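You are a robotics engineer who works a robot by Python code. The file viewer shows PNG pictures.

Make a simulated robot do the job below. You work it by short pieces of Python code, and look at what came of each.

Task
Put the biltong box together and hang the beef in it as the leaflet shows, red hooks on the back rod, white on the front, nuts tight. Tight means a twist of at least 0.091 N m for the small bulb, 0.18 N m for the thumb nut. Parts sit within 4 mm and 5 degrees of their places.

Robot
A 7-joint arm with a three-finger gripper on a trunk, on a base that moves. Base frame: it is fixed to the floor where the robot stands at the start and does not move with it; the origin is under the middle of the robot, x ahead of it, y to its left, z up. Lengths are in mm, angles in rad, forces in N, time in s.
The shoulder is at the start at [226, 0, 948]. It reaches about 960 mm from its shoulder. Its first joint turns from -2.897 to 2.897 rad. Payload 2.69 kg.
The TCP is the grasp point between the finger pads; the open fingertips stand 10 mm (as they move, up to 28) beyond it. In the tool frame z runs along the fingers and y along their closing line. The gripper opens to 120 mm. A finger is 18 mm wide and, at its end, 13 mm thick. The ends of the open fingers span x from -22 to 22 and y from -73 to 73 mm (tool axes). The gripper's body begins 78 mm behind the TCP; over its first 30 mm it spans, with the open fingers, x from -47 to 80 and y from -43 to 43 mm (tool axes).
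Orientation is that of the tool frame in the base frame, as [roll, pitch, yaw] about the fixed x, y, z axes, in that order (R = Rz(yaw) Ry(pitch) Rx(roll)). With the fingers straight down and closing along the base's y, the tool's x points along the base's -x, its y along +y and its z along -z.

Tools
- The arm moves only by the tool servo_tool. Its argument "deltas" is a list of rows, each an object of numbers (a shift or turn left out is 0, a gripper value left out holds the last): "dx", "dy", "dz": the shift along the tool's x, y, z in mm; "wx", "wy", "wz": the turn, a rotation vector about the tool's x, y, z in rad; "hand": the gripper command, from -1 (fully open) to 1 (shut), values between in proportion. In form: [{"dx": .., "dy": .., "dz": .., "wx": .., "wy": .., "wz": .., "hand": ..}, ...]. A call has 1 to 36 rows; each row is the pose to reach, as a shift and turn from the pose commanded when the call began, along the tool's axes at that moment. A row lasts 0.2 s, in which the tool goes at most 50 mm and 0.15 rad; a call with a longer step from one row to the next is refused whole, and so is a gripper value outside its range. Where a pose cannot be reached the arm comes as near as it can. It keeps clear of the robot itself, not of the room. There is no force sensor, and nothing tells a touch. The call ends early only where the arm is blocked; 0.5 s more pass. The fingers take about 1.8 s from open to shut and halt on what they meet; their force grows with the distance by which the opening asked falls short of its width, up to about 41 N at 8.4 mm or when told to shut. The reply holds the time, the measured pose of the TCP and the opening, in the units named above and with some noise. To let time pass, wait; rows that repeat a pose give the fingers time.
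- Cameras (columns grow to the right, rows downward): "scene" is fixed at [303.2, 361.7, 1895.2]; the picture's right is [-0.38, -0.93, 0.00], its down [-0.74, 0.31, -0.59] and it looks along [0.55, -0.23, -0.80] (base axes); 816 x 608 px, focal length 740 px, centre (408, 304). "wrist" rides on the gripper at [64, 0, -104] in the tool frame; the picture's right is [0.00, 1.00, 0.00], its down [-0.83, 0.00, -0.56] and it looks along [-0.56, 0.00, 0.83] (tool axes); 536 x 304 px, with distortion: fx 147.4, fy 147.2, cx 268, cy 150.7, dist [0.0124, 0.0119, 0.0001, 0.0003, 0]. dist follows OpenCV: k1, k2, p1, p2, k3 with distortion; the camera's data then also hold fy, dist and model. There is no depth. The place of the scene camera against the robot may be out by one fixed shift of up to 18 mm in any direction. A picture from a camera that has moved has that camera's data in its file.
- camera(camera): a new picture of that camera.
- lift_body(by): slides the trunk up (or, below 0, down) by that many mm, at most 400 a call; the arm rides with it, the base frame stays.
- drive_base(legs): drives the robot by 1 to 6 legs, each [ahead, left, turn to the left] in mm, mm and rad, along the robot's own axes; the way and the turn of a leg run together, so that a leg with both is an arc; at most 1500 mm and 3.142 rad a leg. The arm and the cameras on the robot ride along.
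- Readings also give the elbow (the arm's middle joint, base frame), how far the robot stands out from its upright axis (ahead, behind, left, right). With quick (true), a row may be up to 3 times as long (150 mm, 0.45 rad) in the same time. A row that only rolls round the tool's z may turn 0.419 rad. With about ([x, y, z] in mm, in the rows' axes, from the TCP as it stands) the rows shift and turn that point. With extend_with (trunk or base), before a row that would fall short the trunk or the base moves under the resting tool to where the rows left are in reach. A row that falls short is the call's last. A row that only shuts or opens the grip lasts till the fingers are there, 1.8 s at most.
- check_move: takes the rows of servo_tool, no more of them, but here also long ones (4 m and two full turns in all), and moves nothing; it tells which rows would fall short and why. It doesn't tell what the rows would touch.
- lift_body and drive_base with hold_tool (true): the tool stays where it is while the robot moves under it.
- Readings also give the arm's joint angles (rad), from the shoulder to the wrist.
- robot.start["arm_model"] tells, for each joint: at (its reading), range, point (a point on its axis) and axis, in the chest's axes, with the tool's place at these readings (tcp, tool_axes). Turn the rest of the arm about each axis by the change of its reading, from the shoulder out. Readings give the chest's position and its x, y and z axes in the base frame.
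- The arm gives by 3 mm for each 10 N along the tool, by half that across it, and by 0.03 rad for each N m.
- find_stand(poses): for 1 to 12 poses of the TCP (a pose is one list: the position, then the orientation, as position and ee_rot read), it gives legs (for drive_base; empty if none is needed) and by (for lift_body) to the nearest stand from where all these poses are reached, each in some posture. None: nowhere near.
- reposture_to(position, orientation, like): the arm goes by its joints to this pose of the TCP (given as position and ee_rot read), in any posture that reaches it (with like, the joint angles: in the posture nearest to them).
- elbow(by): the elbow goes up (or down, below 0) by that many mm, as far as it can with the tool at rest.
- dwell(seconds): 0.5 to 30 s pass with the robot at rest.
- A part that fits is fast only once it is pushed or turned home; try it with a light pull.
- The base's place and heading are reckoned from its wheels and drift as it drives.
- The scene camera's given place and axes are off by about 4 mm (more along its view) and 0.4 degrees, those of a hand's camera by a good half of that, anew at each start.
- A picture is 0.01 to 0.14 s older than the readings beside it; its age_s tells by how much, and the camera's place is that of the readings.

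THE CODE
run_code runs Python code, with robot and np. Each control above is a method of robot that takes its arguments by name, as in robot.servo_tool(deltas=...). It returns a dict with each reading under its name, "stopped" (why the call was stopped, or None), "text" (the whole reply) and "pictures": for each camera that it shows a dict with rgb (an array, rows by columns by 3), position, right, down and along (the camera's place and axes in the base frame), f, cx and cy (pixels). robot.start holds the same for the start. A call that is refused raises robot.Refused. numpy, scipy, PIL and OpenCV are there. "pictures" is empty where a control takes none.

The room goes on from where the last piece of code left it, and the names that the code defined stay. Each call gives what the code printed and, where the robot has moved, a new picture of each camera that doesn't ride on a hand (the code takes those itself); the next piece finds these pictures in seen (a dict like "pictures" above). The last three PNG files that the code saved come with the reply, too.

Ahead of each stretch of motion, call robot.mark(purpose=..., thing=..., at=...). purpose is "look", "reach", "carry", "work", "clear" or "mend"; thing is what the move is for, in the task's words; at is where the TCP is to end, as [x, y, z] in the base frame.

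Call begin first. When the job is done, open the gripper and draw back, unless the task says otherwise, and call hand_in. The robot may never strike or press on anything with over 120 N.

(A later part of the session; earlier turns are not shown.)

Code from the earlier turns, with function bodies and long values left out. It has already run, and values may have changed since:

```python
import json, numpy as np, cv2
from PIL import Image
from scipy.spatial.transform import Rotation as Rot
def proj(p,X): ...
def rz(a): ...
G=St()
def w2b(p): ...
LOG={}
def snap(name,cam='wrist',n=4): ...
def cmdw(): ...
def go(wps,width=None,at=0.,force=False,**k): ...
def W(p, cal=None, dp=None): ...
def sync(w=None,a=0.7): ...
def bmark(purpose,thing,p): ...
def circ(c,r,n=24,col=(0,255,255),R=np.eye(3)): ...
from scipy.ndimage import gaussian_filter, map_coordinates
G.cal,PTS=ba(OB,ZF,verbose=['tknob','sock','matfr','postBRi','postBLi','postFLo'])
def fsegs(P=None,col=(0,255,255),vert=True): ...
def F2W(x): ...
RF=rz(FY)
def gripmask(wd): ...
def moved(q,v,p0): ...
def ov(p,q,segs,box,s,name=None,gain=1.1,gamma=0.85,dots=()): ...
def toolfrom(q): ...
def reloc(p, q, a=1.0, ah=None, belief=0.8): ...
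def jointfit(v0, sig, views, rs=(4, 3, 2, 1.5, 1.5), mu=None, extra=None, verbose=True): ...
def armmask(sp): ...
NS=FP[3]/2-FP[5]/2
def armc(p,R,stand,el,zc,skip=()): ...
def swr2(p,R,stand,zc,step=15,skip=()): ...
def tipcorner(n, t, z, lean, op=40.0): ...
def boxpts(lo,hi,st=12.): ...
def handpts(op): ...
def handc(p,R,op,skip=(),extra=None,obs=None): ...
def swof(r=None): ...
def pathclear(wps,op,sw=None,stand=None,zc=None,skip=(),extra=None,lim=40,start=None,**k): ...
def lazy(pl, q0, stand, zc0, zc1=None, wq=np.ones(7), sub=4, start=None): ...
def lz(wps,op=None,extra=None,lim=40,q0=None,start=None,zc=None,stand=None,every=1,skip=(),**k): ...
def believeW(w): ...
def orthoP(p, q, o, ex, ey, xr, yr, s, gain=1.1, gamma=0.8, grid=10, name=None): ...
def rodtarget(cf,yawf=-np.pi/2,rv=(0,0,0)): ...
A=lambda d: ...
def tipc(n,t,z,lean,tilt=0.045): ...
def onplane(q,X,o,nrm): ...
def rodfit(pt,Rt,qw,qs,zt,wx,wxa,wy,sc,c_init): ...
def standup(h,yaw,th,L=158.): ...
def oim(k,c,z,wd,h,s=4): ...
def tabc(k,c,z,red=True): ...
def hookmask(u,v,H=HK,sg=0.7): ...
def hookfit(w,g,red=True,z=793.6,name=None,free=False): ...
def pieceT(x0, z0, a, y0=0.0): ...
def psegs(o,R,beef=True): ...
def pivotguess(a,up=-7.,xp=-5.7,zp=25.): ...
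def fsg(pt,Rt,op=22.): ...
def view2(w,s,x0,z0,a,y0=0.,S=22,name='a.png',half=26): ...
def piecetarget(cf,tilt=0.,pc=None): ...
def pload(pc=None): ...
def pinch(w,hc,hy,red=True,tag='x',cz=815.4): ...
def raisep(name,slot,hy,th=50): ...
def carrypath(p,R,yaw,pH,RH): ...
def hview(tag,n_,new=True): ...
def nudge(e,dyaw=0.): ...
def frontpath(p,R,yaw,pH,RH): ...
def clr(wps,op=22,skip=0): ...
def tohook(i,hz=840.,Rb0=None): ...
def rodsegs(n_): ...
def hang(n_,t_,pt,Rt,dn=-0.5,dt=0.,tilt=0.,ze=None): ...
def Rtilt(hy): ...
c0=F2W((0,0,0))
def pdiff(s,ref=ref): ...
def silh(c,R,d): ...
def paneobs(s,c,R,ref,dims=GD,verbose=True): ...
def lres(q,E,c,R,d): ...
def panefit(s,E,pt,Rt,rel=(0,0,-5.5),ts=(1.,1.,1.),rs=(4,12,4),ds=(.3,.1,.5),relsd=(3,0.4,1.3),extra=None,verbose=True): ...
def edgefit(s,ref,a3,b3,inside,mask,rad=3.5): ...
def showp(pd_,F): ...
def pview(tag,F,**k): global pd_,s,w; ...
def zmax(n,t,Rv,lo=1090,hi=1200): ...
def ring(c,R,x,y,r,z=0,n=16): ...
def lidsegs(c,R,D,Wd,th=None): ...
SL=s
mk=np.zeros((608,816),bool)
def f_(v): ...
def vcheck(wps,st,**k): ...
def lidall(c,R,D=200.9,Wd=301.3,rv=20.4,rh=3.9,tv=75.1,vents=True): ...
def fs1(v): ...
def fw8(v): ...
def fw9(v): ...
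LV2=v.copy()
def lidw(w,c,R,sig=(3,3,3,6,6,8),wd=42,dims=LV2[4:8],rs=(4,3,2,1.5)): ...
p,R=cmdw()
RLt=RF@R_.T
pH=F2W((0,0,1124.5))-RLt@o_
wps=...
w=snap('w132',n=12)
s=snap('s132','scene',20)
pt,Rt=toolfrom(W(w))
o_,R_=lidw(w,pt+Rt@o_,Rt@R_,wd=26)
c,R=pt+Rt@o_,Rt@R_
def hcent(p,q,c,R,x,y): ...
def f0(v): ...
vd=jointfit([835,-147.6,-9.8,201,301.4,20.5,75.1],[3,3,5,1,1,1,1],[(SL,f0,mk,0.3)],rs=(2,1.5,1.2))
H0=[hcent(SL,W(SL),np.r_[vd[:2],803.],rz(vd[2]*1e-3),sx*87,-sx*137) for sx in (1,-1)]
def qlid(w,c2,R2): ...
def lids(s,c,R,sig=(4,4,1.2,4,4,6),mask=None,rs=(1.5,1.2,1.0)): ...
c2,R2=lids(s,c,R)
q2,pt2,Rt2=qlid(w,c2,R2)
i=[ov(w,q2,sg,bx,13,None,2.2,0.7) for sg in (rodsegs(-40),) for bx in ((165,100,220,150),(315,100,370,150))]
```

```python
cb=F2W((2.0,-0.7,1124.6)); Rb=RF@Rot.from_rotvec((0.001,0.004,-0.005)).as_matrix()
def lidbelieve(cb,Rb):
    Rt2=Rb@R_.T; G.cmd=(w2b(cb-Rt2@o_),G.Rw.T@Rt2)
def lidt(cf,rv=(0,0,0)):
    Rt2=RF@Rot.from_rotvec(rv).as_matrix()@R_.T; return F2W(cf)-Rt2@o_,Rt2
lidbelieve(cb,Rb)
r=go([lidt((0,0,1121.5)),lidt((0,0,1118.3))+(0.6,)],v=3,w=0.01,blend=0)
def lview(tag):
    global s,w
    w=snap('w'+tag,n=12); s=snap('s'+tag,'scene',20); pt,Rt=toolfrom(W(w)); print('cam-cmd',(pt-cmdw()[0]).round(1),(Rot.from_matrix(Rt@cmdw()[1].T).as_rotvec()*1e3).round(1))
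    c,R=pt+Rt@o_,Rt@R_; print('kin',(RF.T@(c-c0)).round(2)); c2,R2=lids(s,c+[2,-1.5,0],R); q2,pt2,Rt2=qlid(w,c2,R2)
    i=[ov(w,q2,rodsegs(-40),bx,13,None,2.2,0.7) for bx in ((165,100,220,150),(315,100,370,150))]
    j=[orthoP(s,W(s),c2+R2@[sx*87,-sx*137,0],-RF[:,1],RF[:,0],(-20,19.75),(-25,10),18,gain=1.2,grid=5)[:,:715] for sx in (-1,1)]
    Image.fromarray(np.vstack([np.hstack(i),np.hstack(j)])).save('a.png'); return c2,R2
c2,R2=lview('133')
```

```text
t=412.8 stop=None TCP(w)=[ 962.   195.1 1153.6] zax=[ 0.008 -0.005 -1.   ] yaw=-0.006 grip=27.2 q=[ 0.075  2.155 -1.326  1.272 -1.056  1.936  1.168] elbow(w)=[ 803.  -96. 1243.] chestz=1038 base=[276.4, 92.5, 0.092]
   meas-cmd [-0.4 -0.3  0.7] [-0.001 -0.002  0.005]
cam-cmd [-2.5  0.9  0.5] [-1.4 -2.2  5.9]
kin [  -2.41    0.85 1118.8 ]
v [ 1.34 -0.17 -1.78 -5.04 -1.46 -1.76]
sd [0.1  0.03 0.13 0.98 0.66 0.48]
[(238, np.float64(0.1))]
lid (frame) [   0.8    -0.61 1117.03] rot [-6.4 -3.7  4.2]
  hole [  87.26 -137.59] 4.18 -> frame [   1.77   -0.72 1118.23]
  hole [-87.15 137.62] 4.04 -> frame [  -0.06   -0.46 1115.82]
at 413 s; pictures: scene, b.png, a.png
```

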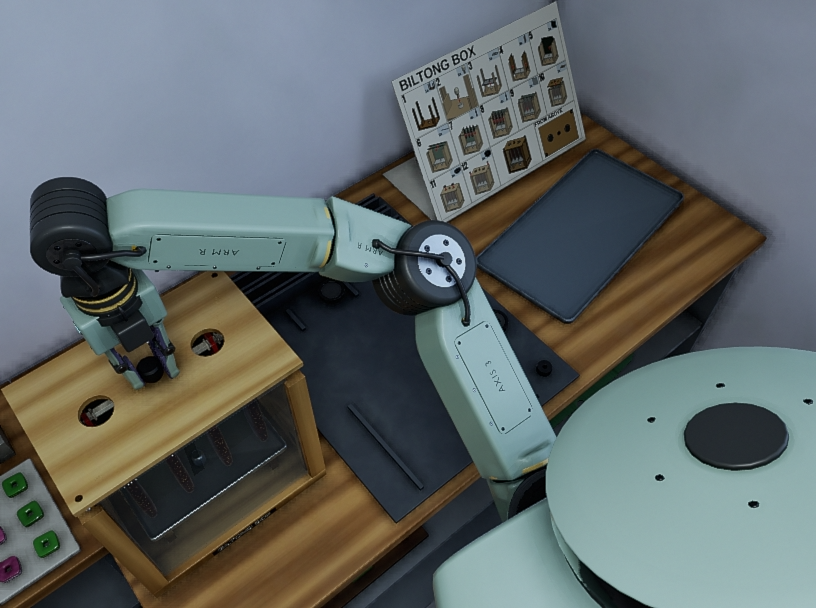

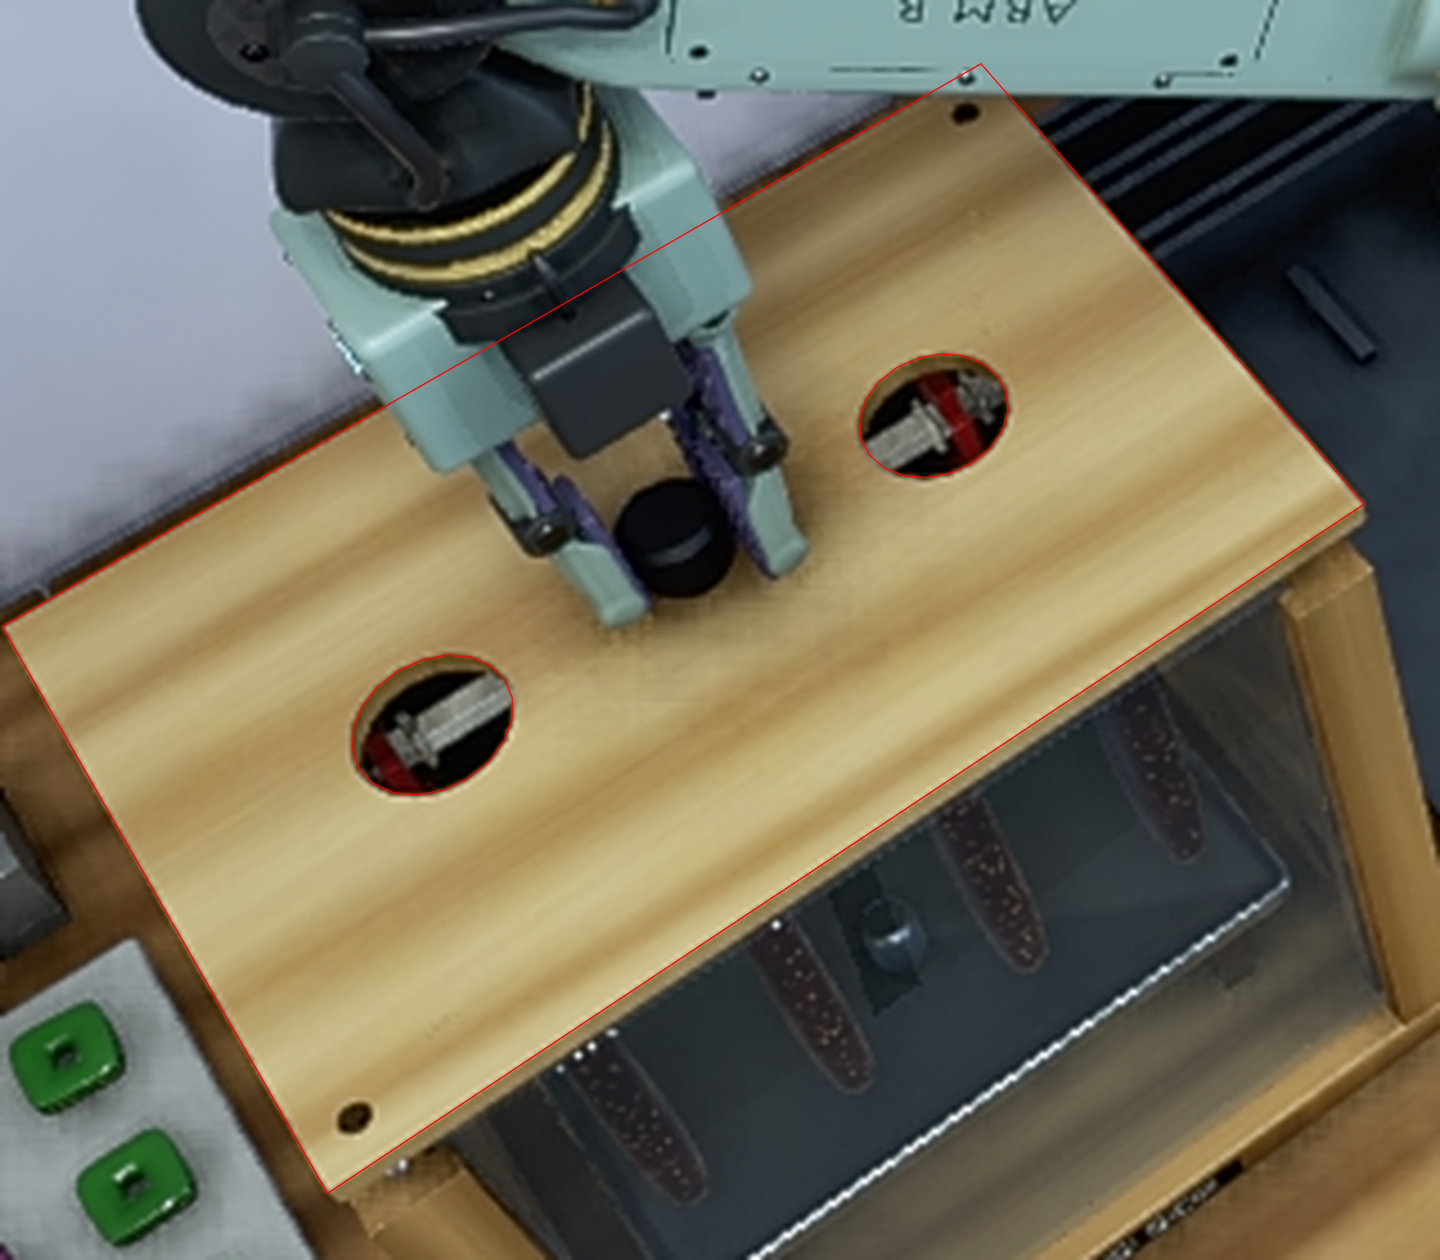

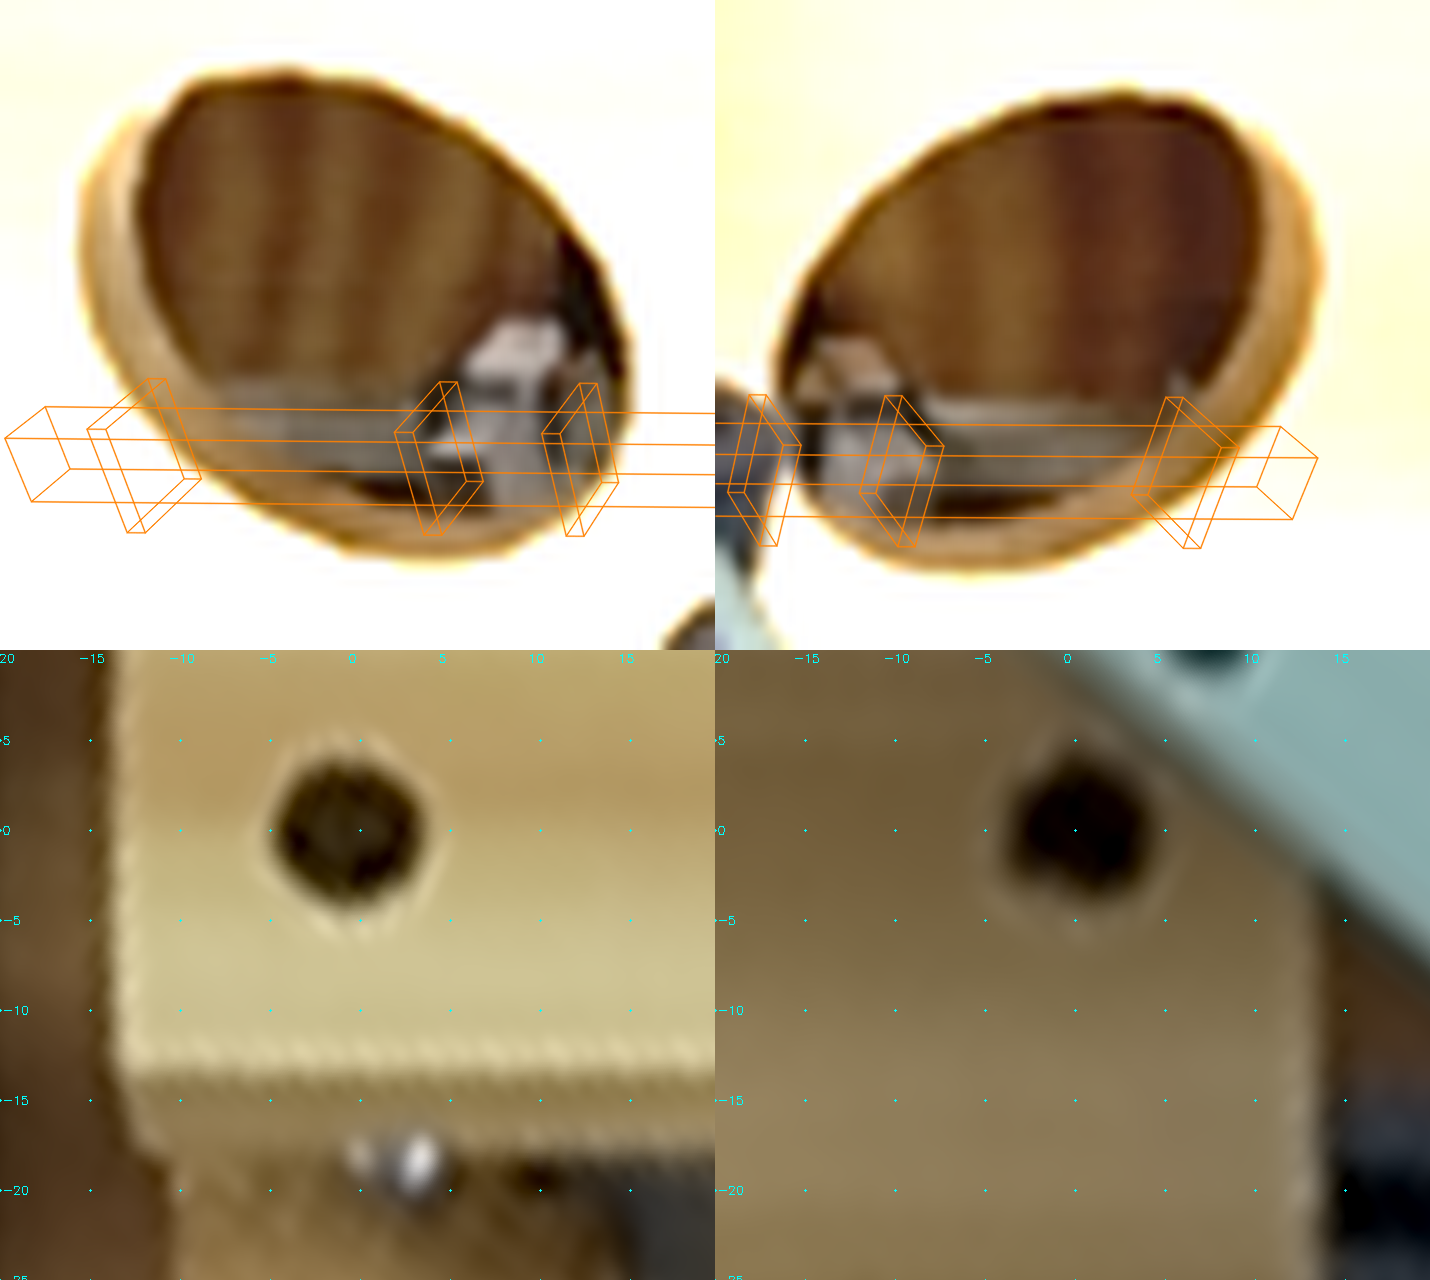

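```python
p,R=cmdw(); R1=rz(-0.0052)@R
r=go([(p+[0.5,0.5,-3.0],R1),(p+[0.5,0.5,-9.0],R1,0.8)],v=2.2,w=0.01,blend=0)
c2,R2=lview('134')
```

```text
t=414.5 stop=None TCP(w)=[ 962.   197.4 1142.8] zax=[ 0.007 -0.007 -1.   ] yaw=-0.012 grip=27.2 q=[ 0.082  2.145 -1.333  1.297 -1.059  1.918  1.187] elbow(w)=[ 805.  -95. 1243.] chestz=1038 base=[276.4, 92.5, 0.092]
   meas-cmd [-1.   1.5 -1.1] [-0.003 -0.001  0.004]
cam-cmd [-2.   2.4 -1.3] [-1.2 -1.9  0.7]
kin [  -1.49    2.8  1108.03]
v [ 0.91 -0.28 -0.95 -5.18 -1.12 -0.74]
sd [0.1  0.03 0.13 1.   0.69 0.46]
[(239, np.float64(0.08))]
lid (frame) [   1.61    0.44 1107.08] rot [-6.4 -3.  -5.2]
  hole [  86.93 -137.14] 4.07 -> frame [   0.96   -0.05 1108.22]
  hole [-87.21 137.53] 4.05 -> frame [   1.98    1.32 1105.94]
at 415 s; pictures: scene, b.png, a.png
```

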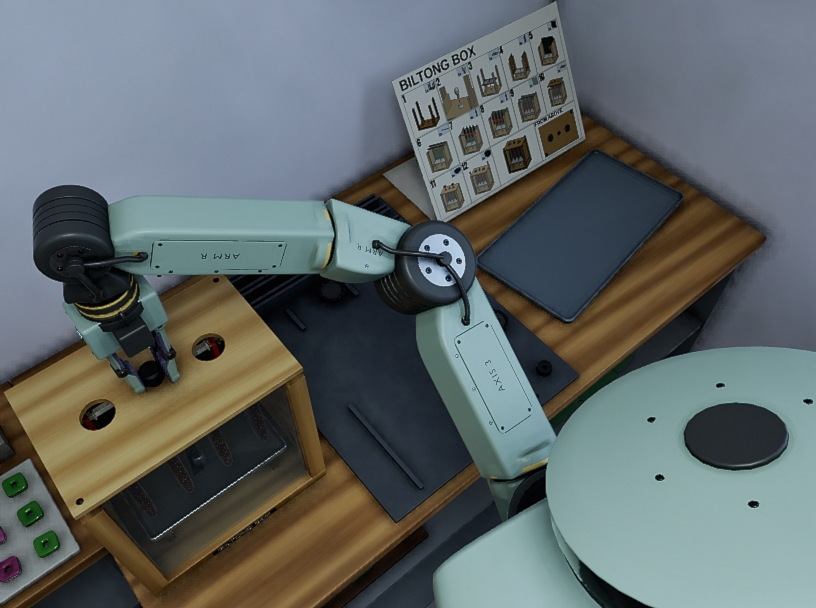

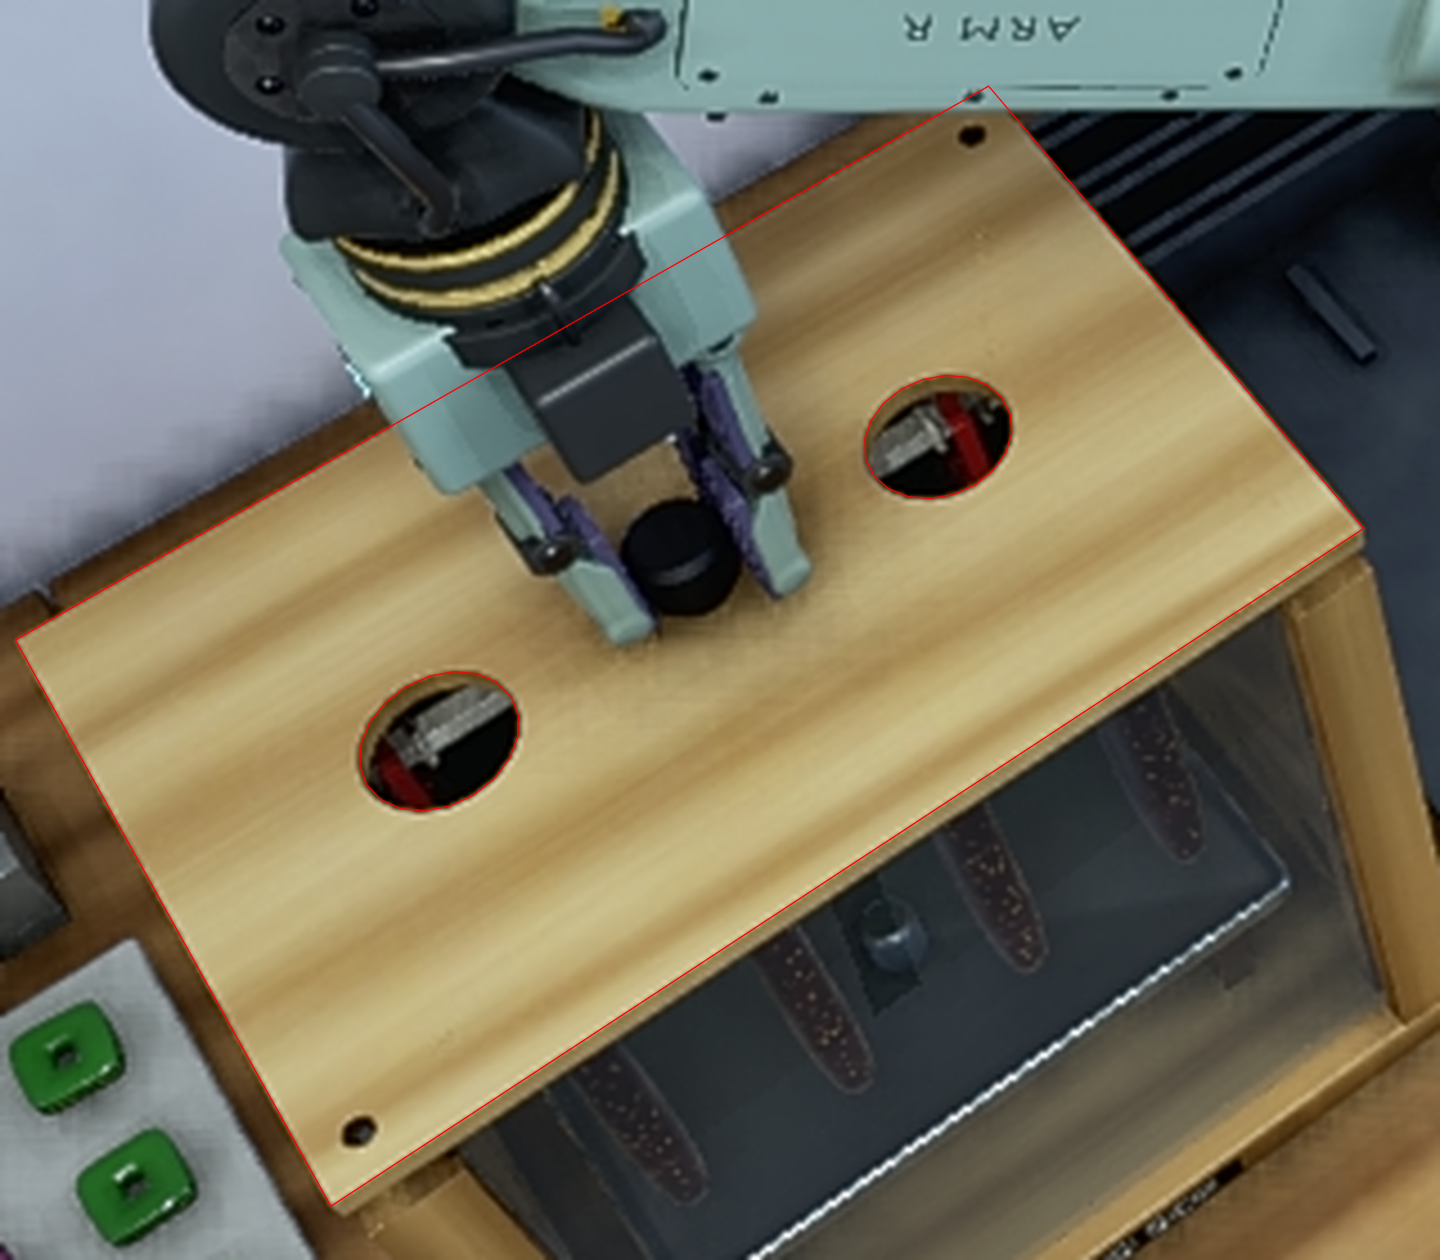

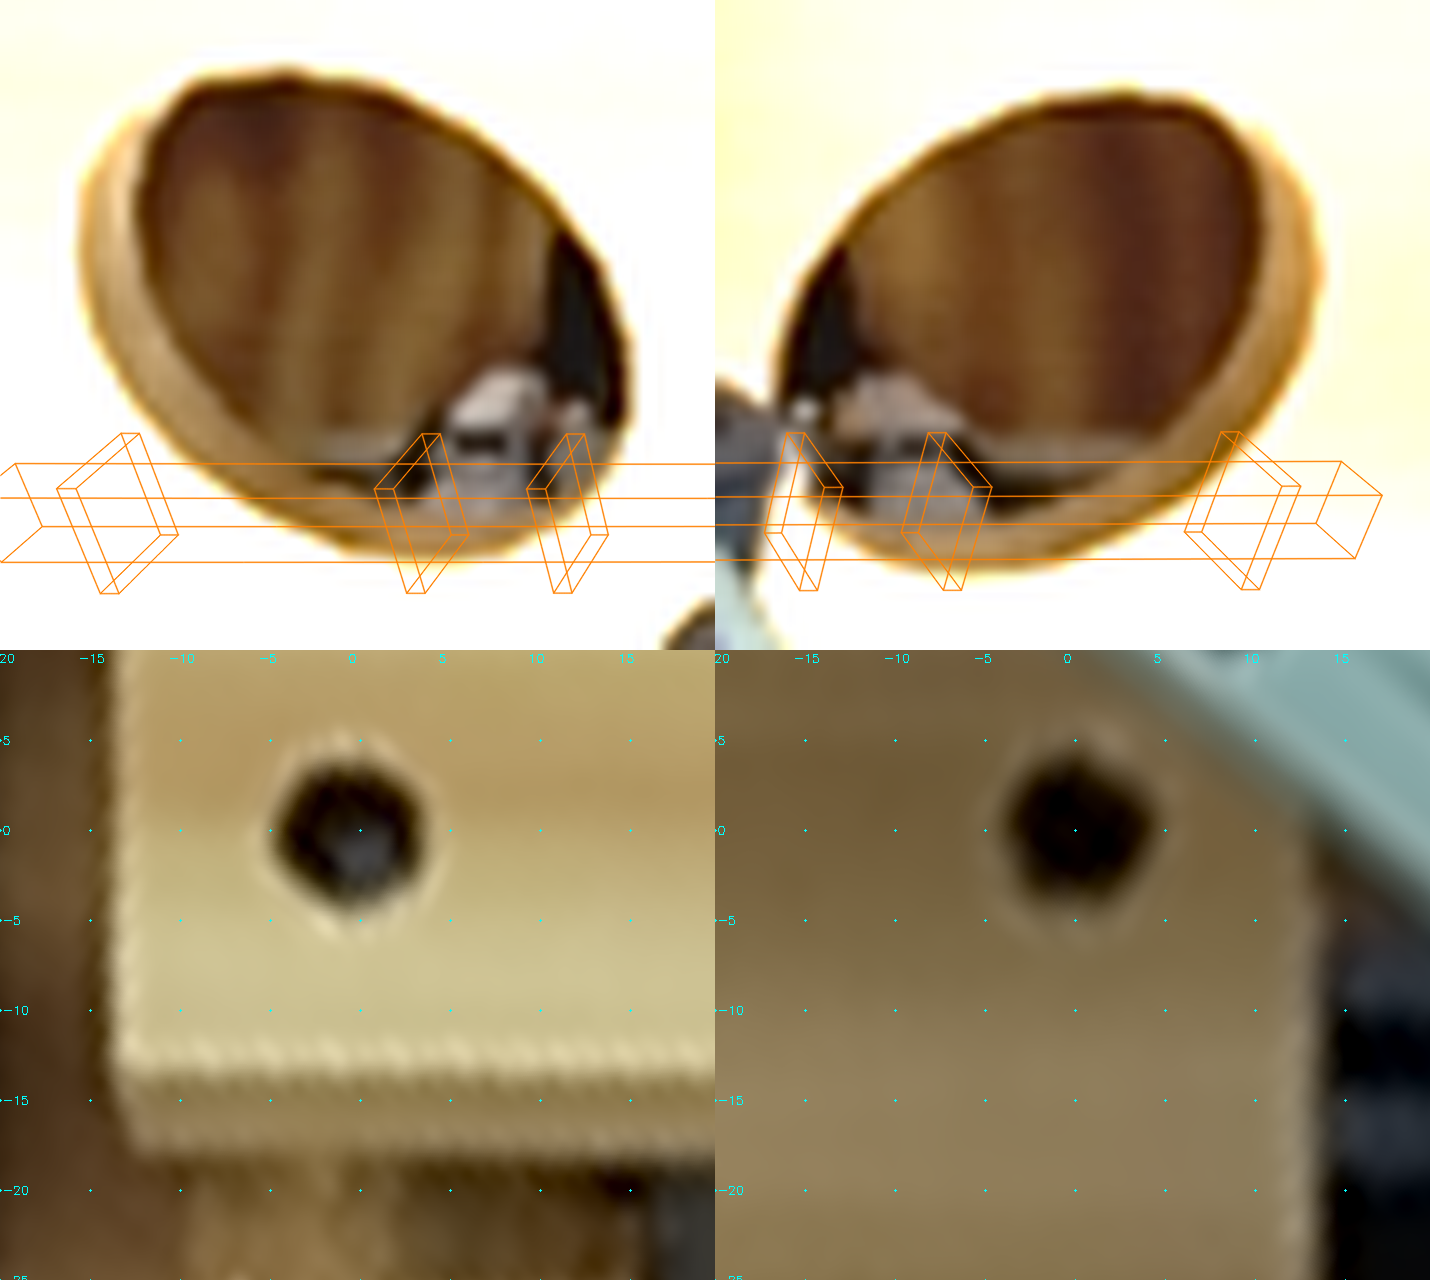

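```python
p,R=cmdw()
r=go([(p+[-0.3,-0.5,-11],R),(p+[-0.3,-0.5,-17.0],R,0.5)],v=4.,blend=0)
c2,R2=lview('135')
```

```text
t=416.2 stop=None TCP(w)=[ 962.8  197.8 1127.5] zax=[ 0.003 -0.005 -1.   ] yaw=-0.013 grip=27.2 q=[ 0.101  2.124 -1.335  1.34  -1.063  1.888  1.201] elbow(w)=[ 806. -102. 1235.] chestz=1038 base=[276.4, 92.5, 0.092]
   meas-cmd [0.2 2.4 0.6] [-0.001  0.003  0.003]
cam-cmd [-1.6  2.2  0.5] [2.  1.3 1.1]
kin [  -1.48    2.25 1092.82]
v [ 0.55 -0.48 -1.29 -6.15 -2.54  1.72]
sd [0.1  0.03 0.14 0.99 0.84 0.45]
[(243, np.float64(0.08))]
lid (frame) [   1.16    0.22 1091.54] rot [-4.2 -1.3 -2.4]
  hole [  87.47 -137.02] 2.85 -> frame [   1.44    0.1  1092.22]
  hole [-86.71 137.79] 2.76 -> frame [   1.65    1.12 1090.85]
at 416 s; pictures: scene, b.png, a.png
```

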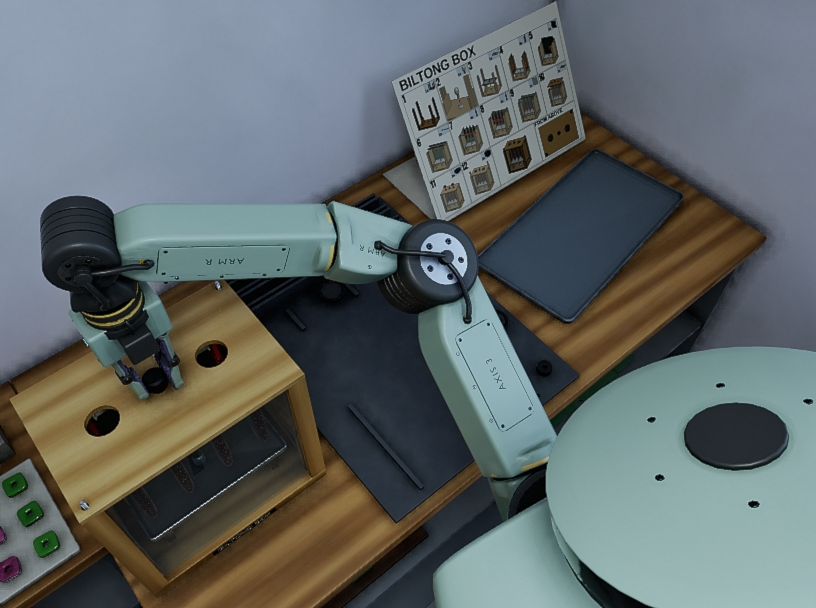

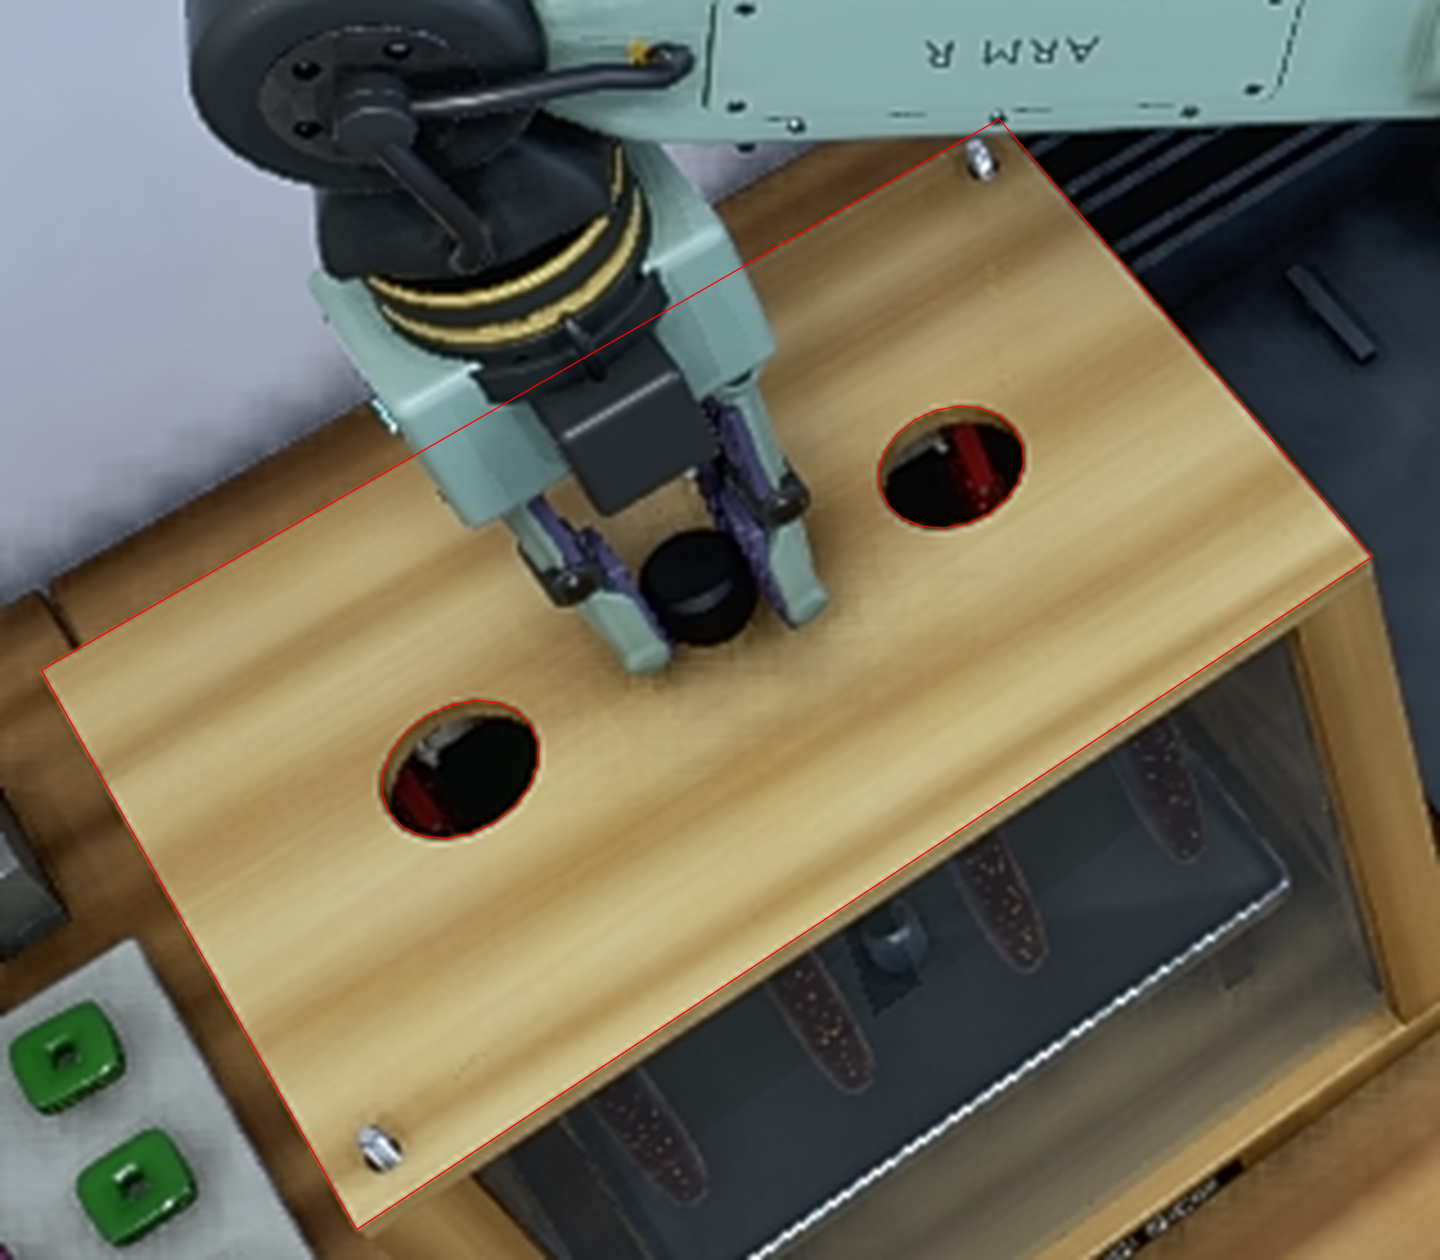

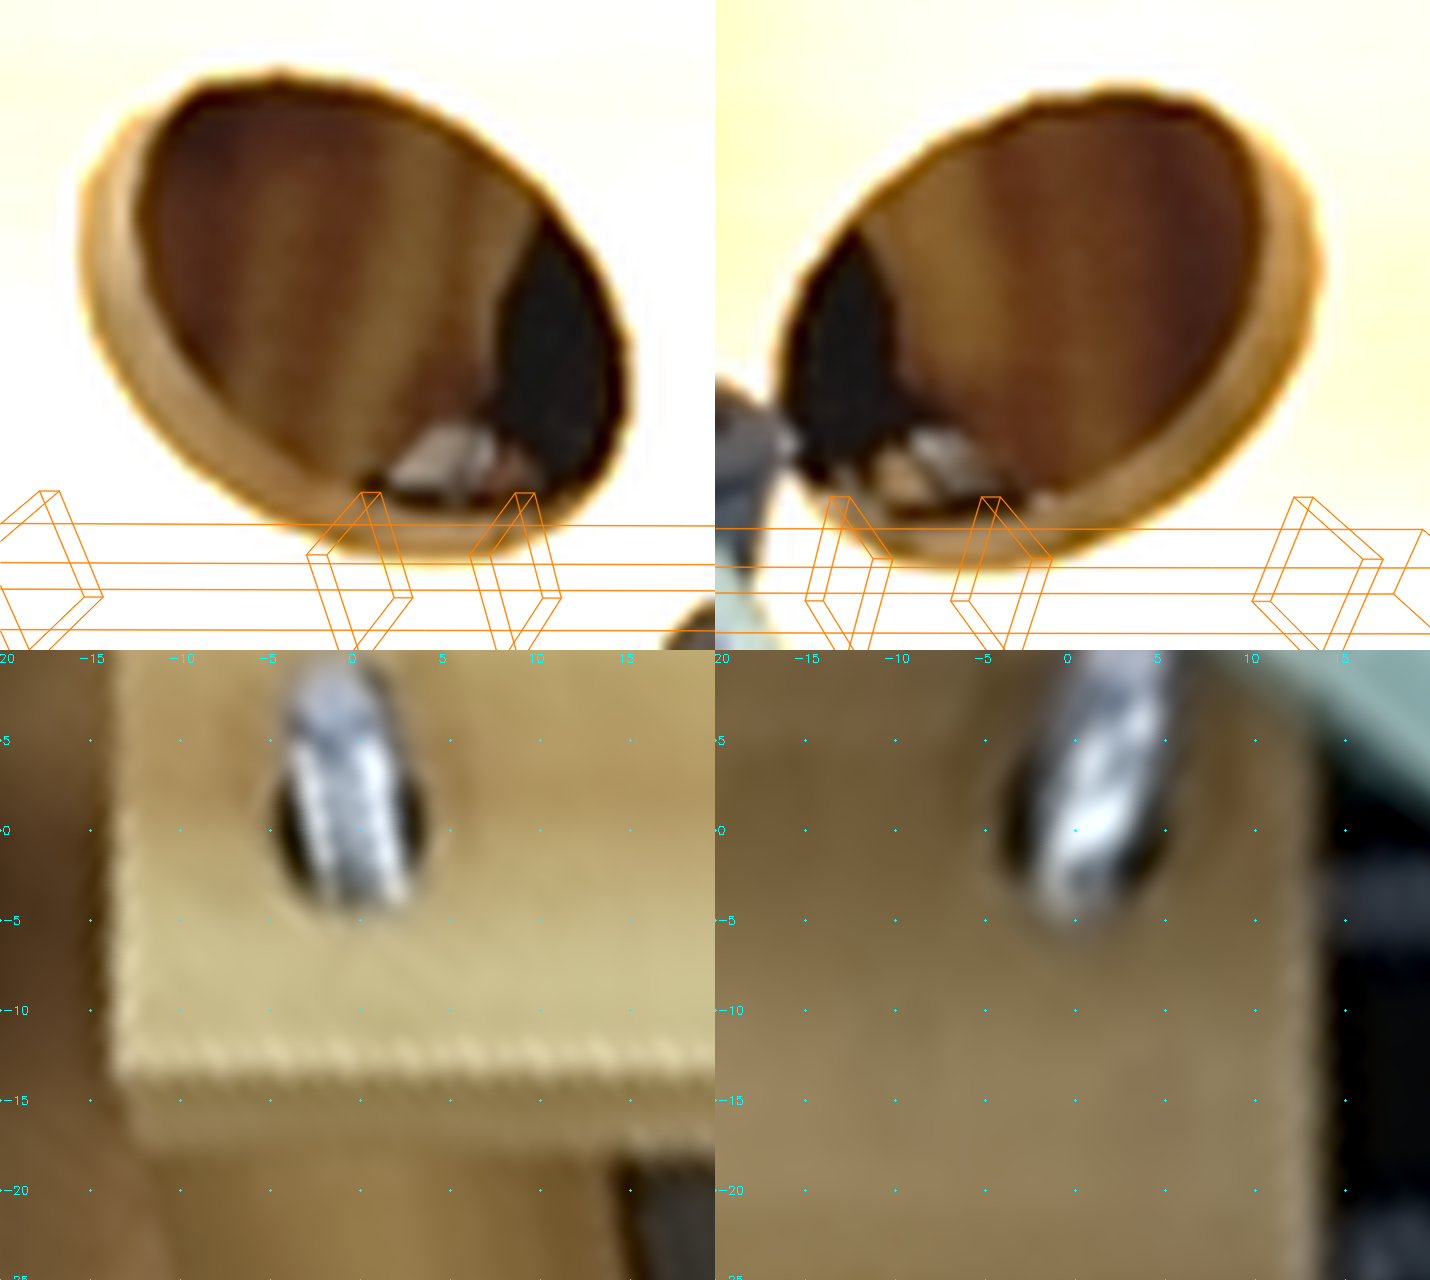

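```python
LC=F2W((0.2,0.3,1093.0)); q2,pt2,Rt2=qlid(w,LC,RF@Rot.from_rotvec((0,0,-0.001)).as_matrix()); reloc(w,q2,0.85,0.0,belief=0.6)
def camlid(tag,wd,c=np.r_[834.95,-147.65,802.9],R=rz(-0.0095)):
    p=LOG[tag]; q=W(p); f=lambda v:(moved(q,v,q['position']),lidall(c,R,LV2[4]-0.3,LV2[5]-0.4,LV2[6],tv=LV2[7]-0.1),[])
    v=jointfit(np.zeros(6),(3,3,3,6,6,8),[(p,f,gripmask(wd),0.3)],rs=(4,3,2,1.5)); return f(v)[0]
Q={t:camlid(t,42) for t in ('w129','w130')}
cp2=PTS['cap2'].copy(); n2=PTS['nut2'].copy()
def cyl(c,r,z0,z1,col=(0,255,255)): return circ((c[0],c[1],z0),r,col=col)+circ((c[0],c[1],z1),r,col=col)
sg=cyl(cp2,24,796,802.8)+circ((cp2[0],cp2[1],788),19.5,col=(255,0,0))+cyl(n2,13.5,788,803.6)
a=[ov(LOG['w130'],Q['w130'],s_,(466,0,536,100),8,None,3.0,0.7) for s_ in ([],sg)]+[ov(LOG['w129'],Q['w129'],s_,(368,25,418,85),8,None,3.,0.7) for s_ in ([],)]
a[2]=np.vstack([a[2],np.zeros((320,400,3),np.uint8)])
Image.fromarray(np.hstack(a)).save('a.png')
b=[ov(LOG['w130'],Q['w130'],s_,(400,148,456,192),14,None,3.0,0.7) for s_ in ([],sg)]
Image.fromarray(np.hstack(b)).save('b.png')
for k,p in LOG.items():
    if p['cam']=='wrist':
        q=W(p)
        for nm in ('cap1','cap2','nut1','nut2'):
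            d=PTS[nm]-q['position']; 
            if d@q['along']>30 and np.linalg.norm(d)<260:
                uv=proj(q,PTS[nm])
                if 10<uv[0]<526 and 8<uv[1]<205: print(k,nm,round(np.linalg.norm(d)),uv.round(),'elev %.0f'%np.degrees(np.arcsin(-d[2]/np.linalg.norm(d))))
```

```text
drv [-6.578 -4.113  4.812]
   fit-cmd [-0.6  2.   0.7] [0.    0.    0.004]
v [-0.45  2.07  1.38  0.1  -2.31  0.01]
sd [0.75 0.91 0.2  2.4  2.25 0.52]
[(223, np.float64(0.11))]
v [-1.45  0.2   1.17 -4.25 -2.48 -0.19]
sd [0.13 0.24 0.04 0.79 0.64 0.65]
[(185, np.float64(0.12))]
w3 nut1 185 [256.  50.] elev 86
w4 nut1 143 [249.  41.] elev 83
w5 nut1 143 [249.  41.] elev 83
w62 nut1 233 [247. 181.] elev 44
w78 cap2 248 [175. 187.] elev 35
w78 nut1 201 [166. 144.] elev 45
w79 cap2 237 [163. 202.] elev 31
w79 nut1 186 [151. 157.] elev 40
w80 cap2 234 [162. 203.] elev 30
w80 nut1 184 [149. 158.] elev 39
w81 cap2 235 [163. 202.] elev 30
w81 nut1 184 [150. 157.] elev 39
w82 nut1 223 [179. 119.] elev 53
w84 nut1 260 [190.  78.] elev 64
w89 nut1 232 [118. 141.] elev 38
w90p nut1 218 [ 90. 156.] elev 32
w94p nut1 258 [ 24. 157.] elev 27
at 416 s; pictures: a.png, b.png
```

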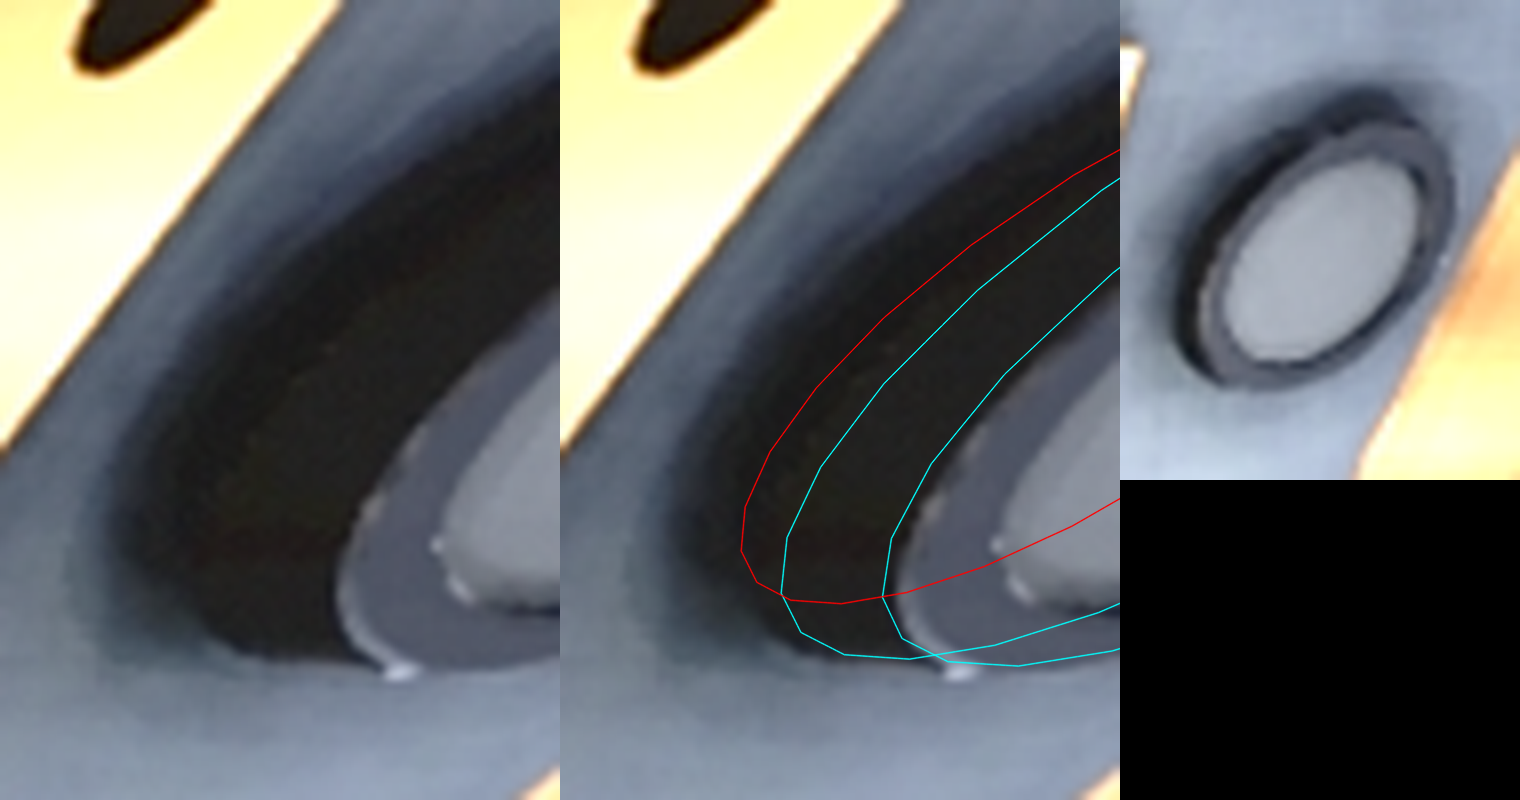

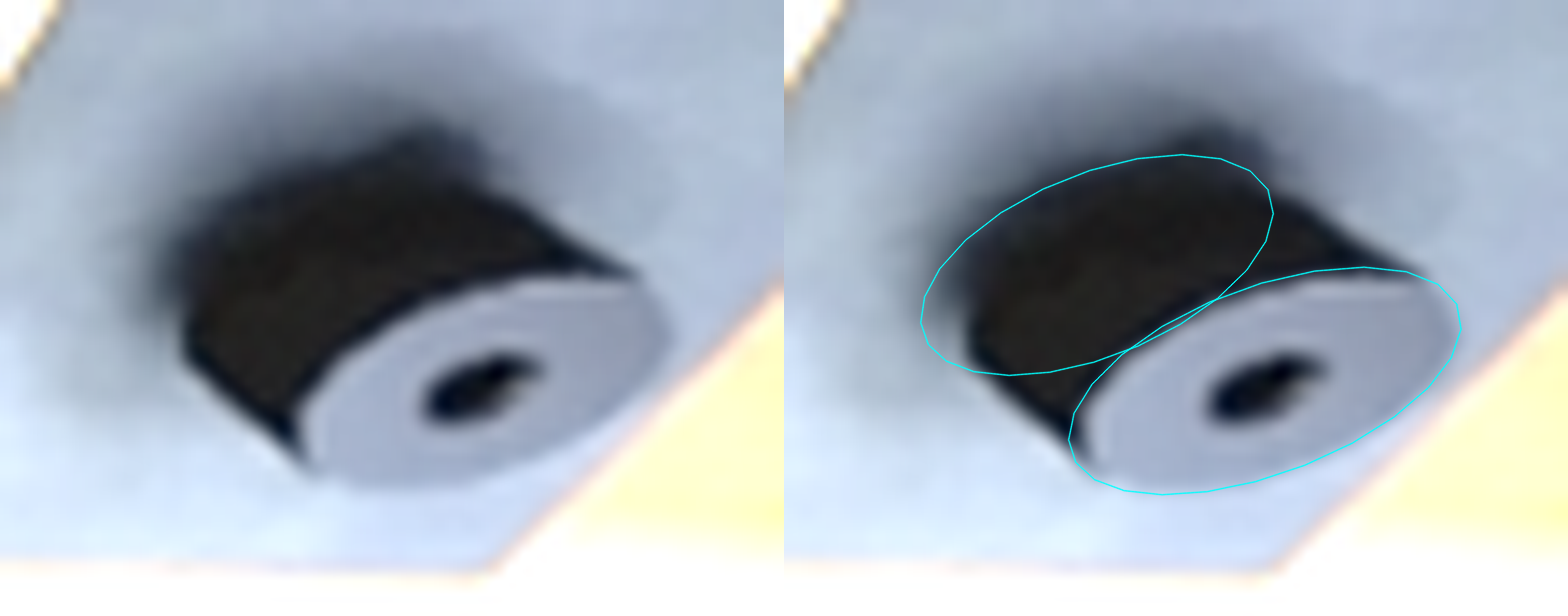

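```python
p=dict(LOG['w80']); p['rgb']=(LOG['w80']['rgb']+LOG['w81']['rgb'])/2; q=W(LOG['w81']); p=LOG['w81']
n1=PTS['nut1'].copy()
sg=cyl(cp2,24,794.5,802.5)+circ((cp2[0],cp2[1],788),19.5,col=(255,0,0))+cyl(n1,13.2,791.5,803.6)+circ((n1[0],n1[1],788),8,col=(255,0,0))
a=[ov(p,q,s_,(125,135,195,225),11,None,3.5,0.7) for s_ in ([],sg)]
Image.fromarray(np.hstack(a)).save('a.png')
b=[ov(LOG[k],W(LOG[k]),[],(229,21,273,65),14,None,3.0,0.7) for k in ('w4','w5')]
c_=[ov(SL,W(SL),s_,(455,284,511,340),11,None,3.5,0.7) for s_ in ([],sg)]
Image.fromarray(np.vstack([np.hstack(b),np.hstack(c_)])).save('b.png')
```

```text
at 416 s; pictures: a.png, b.png
```

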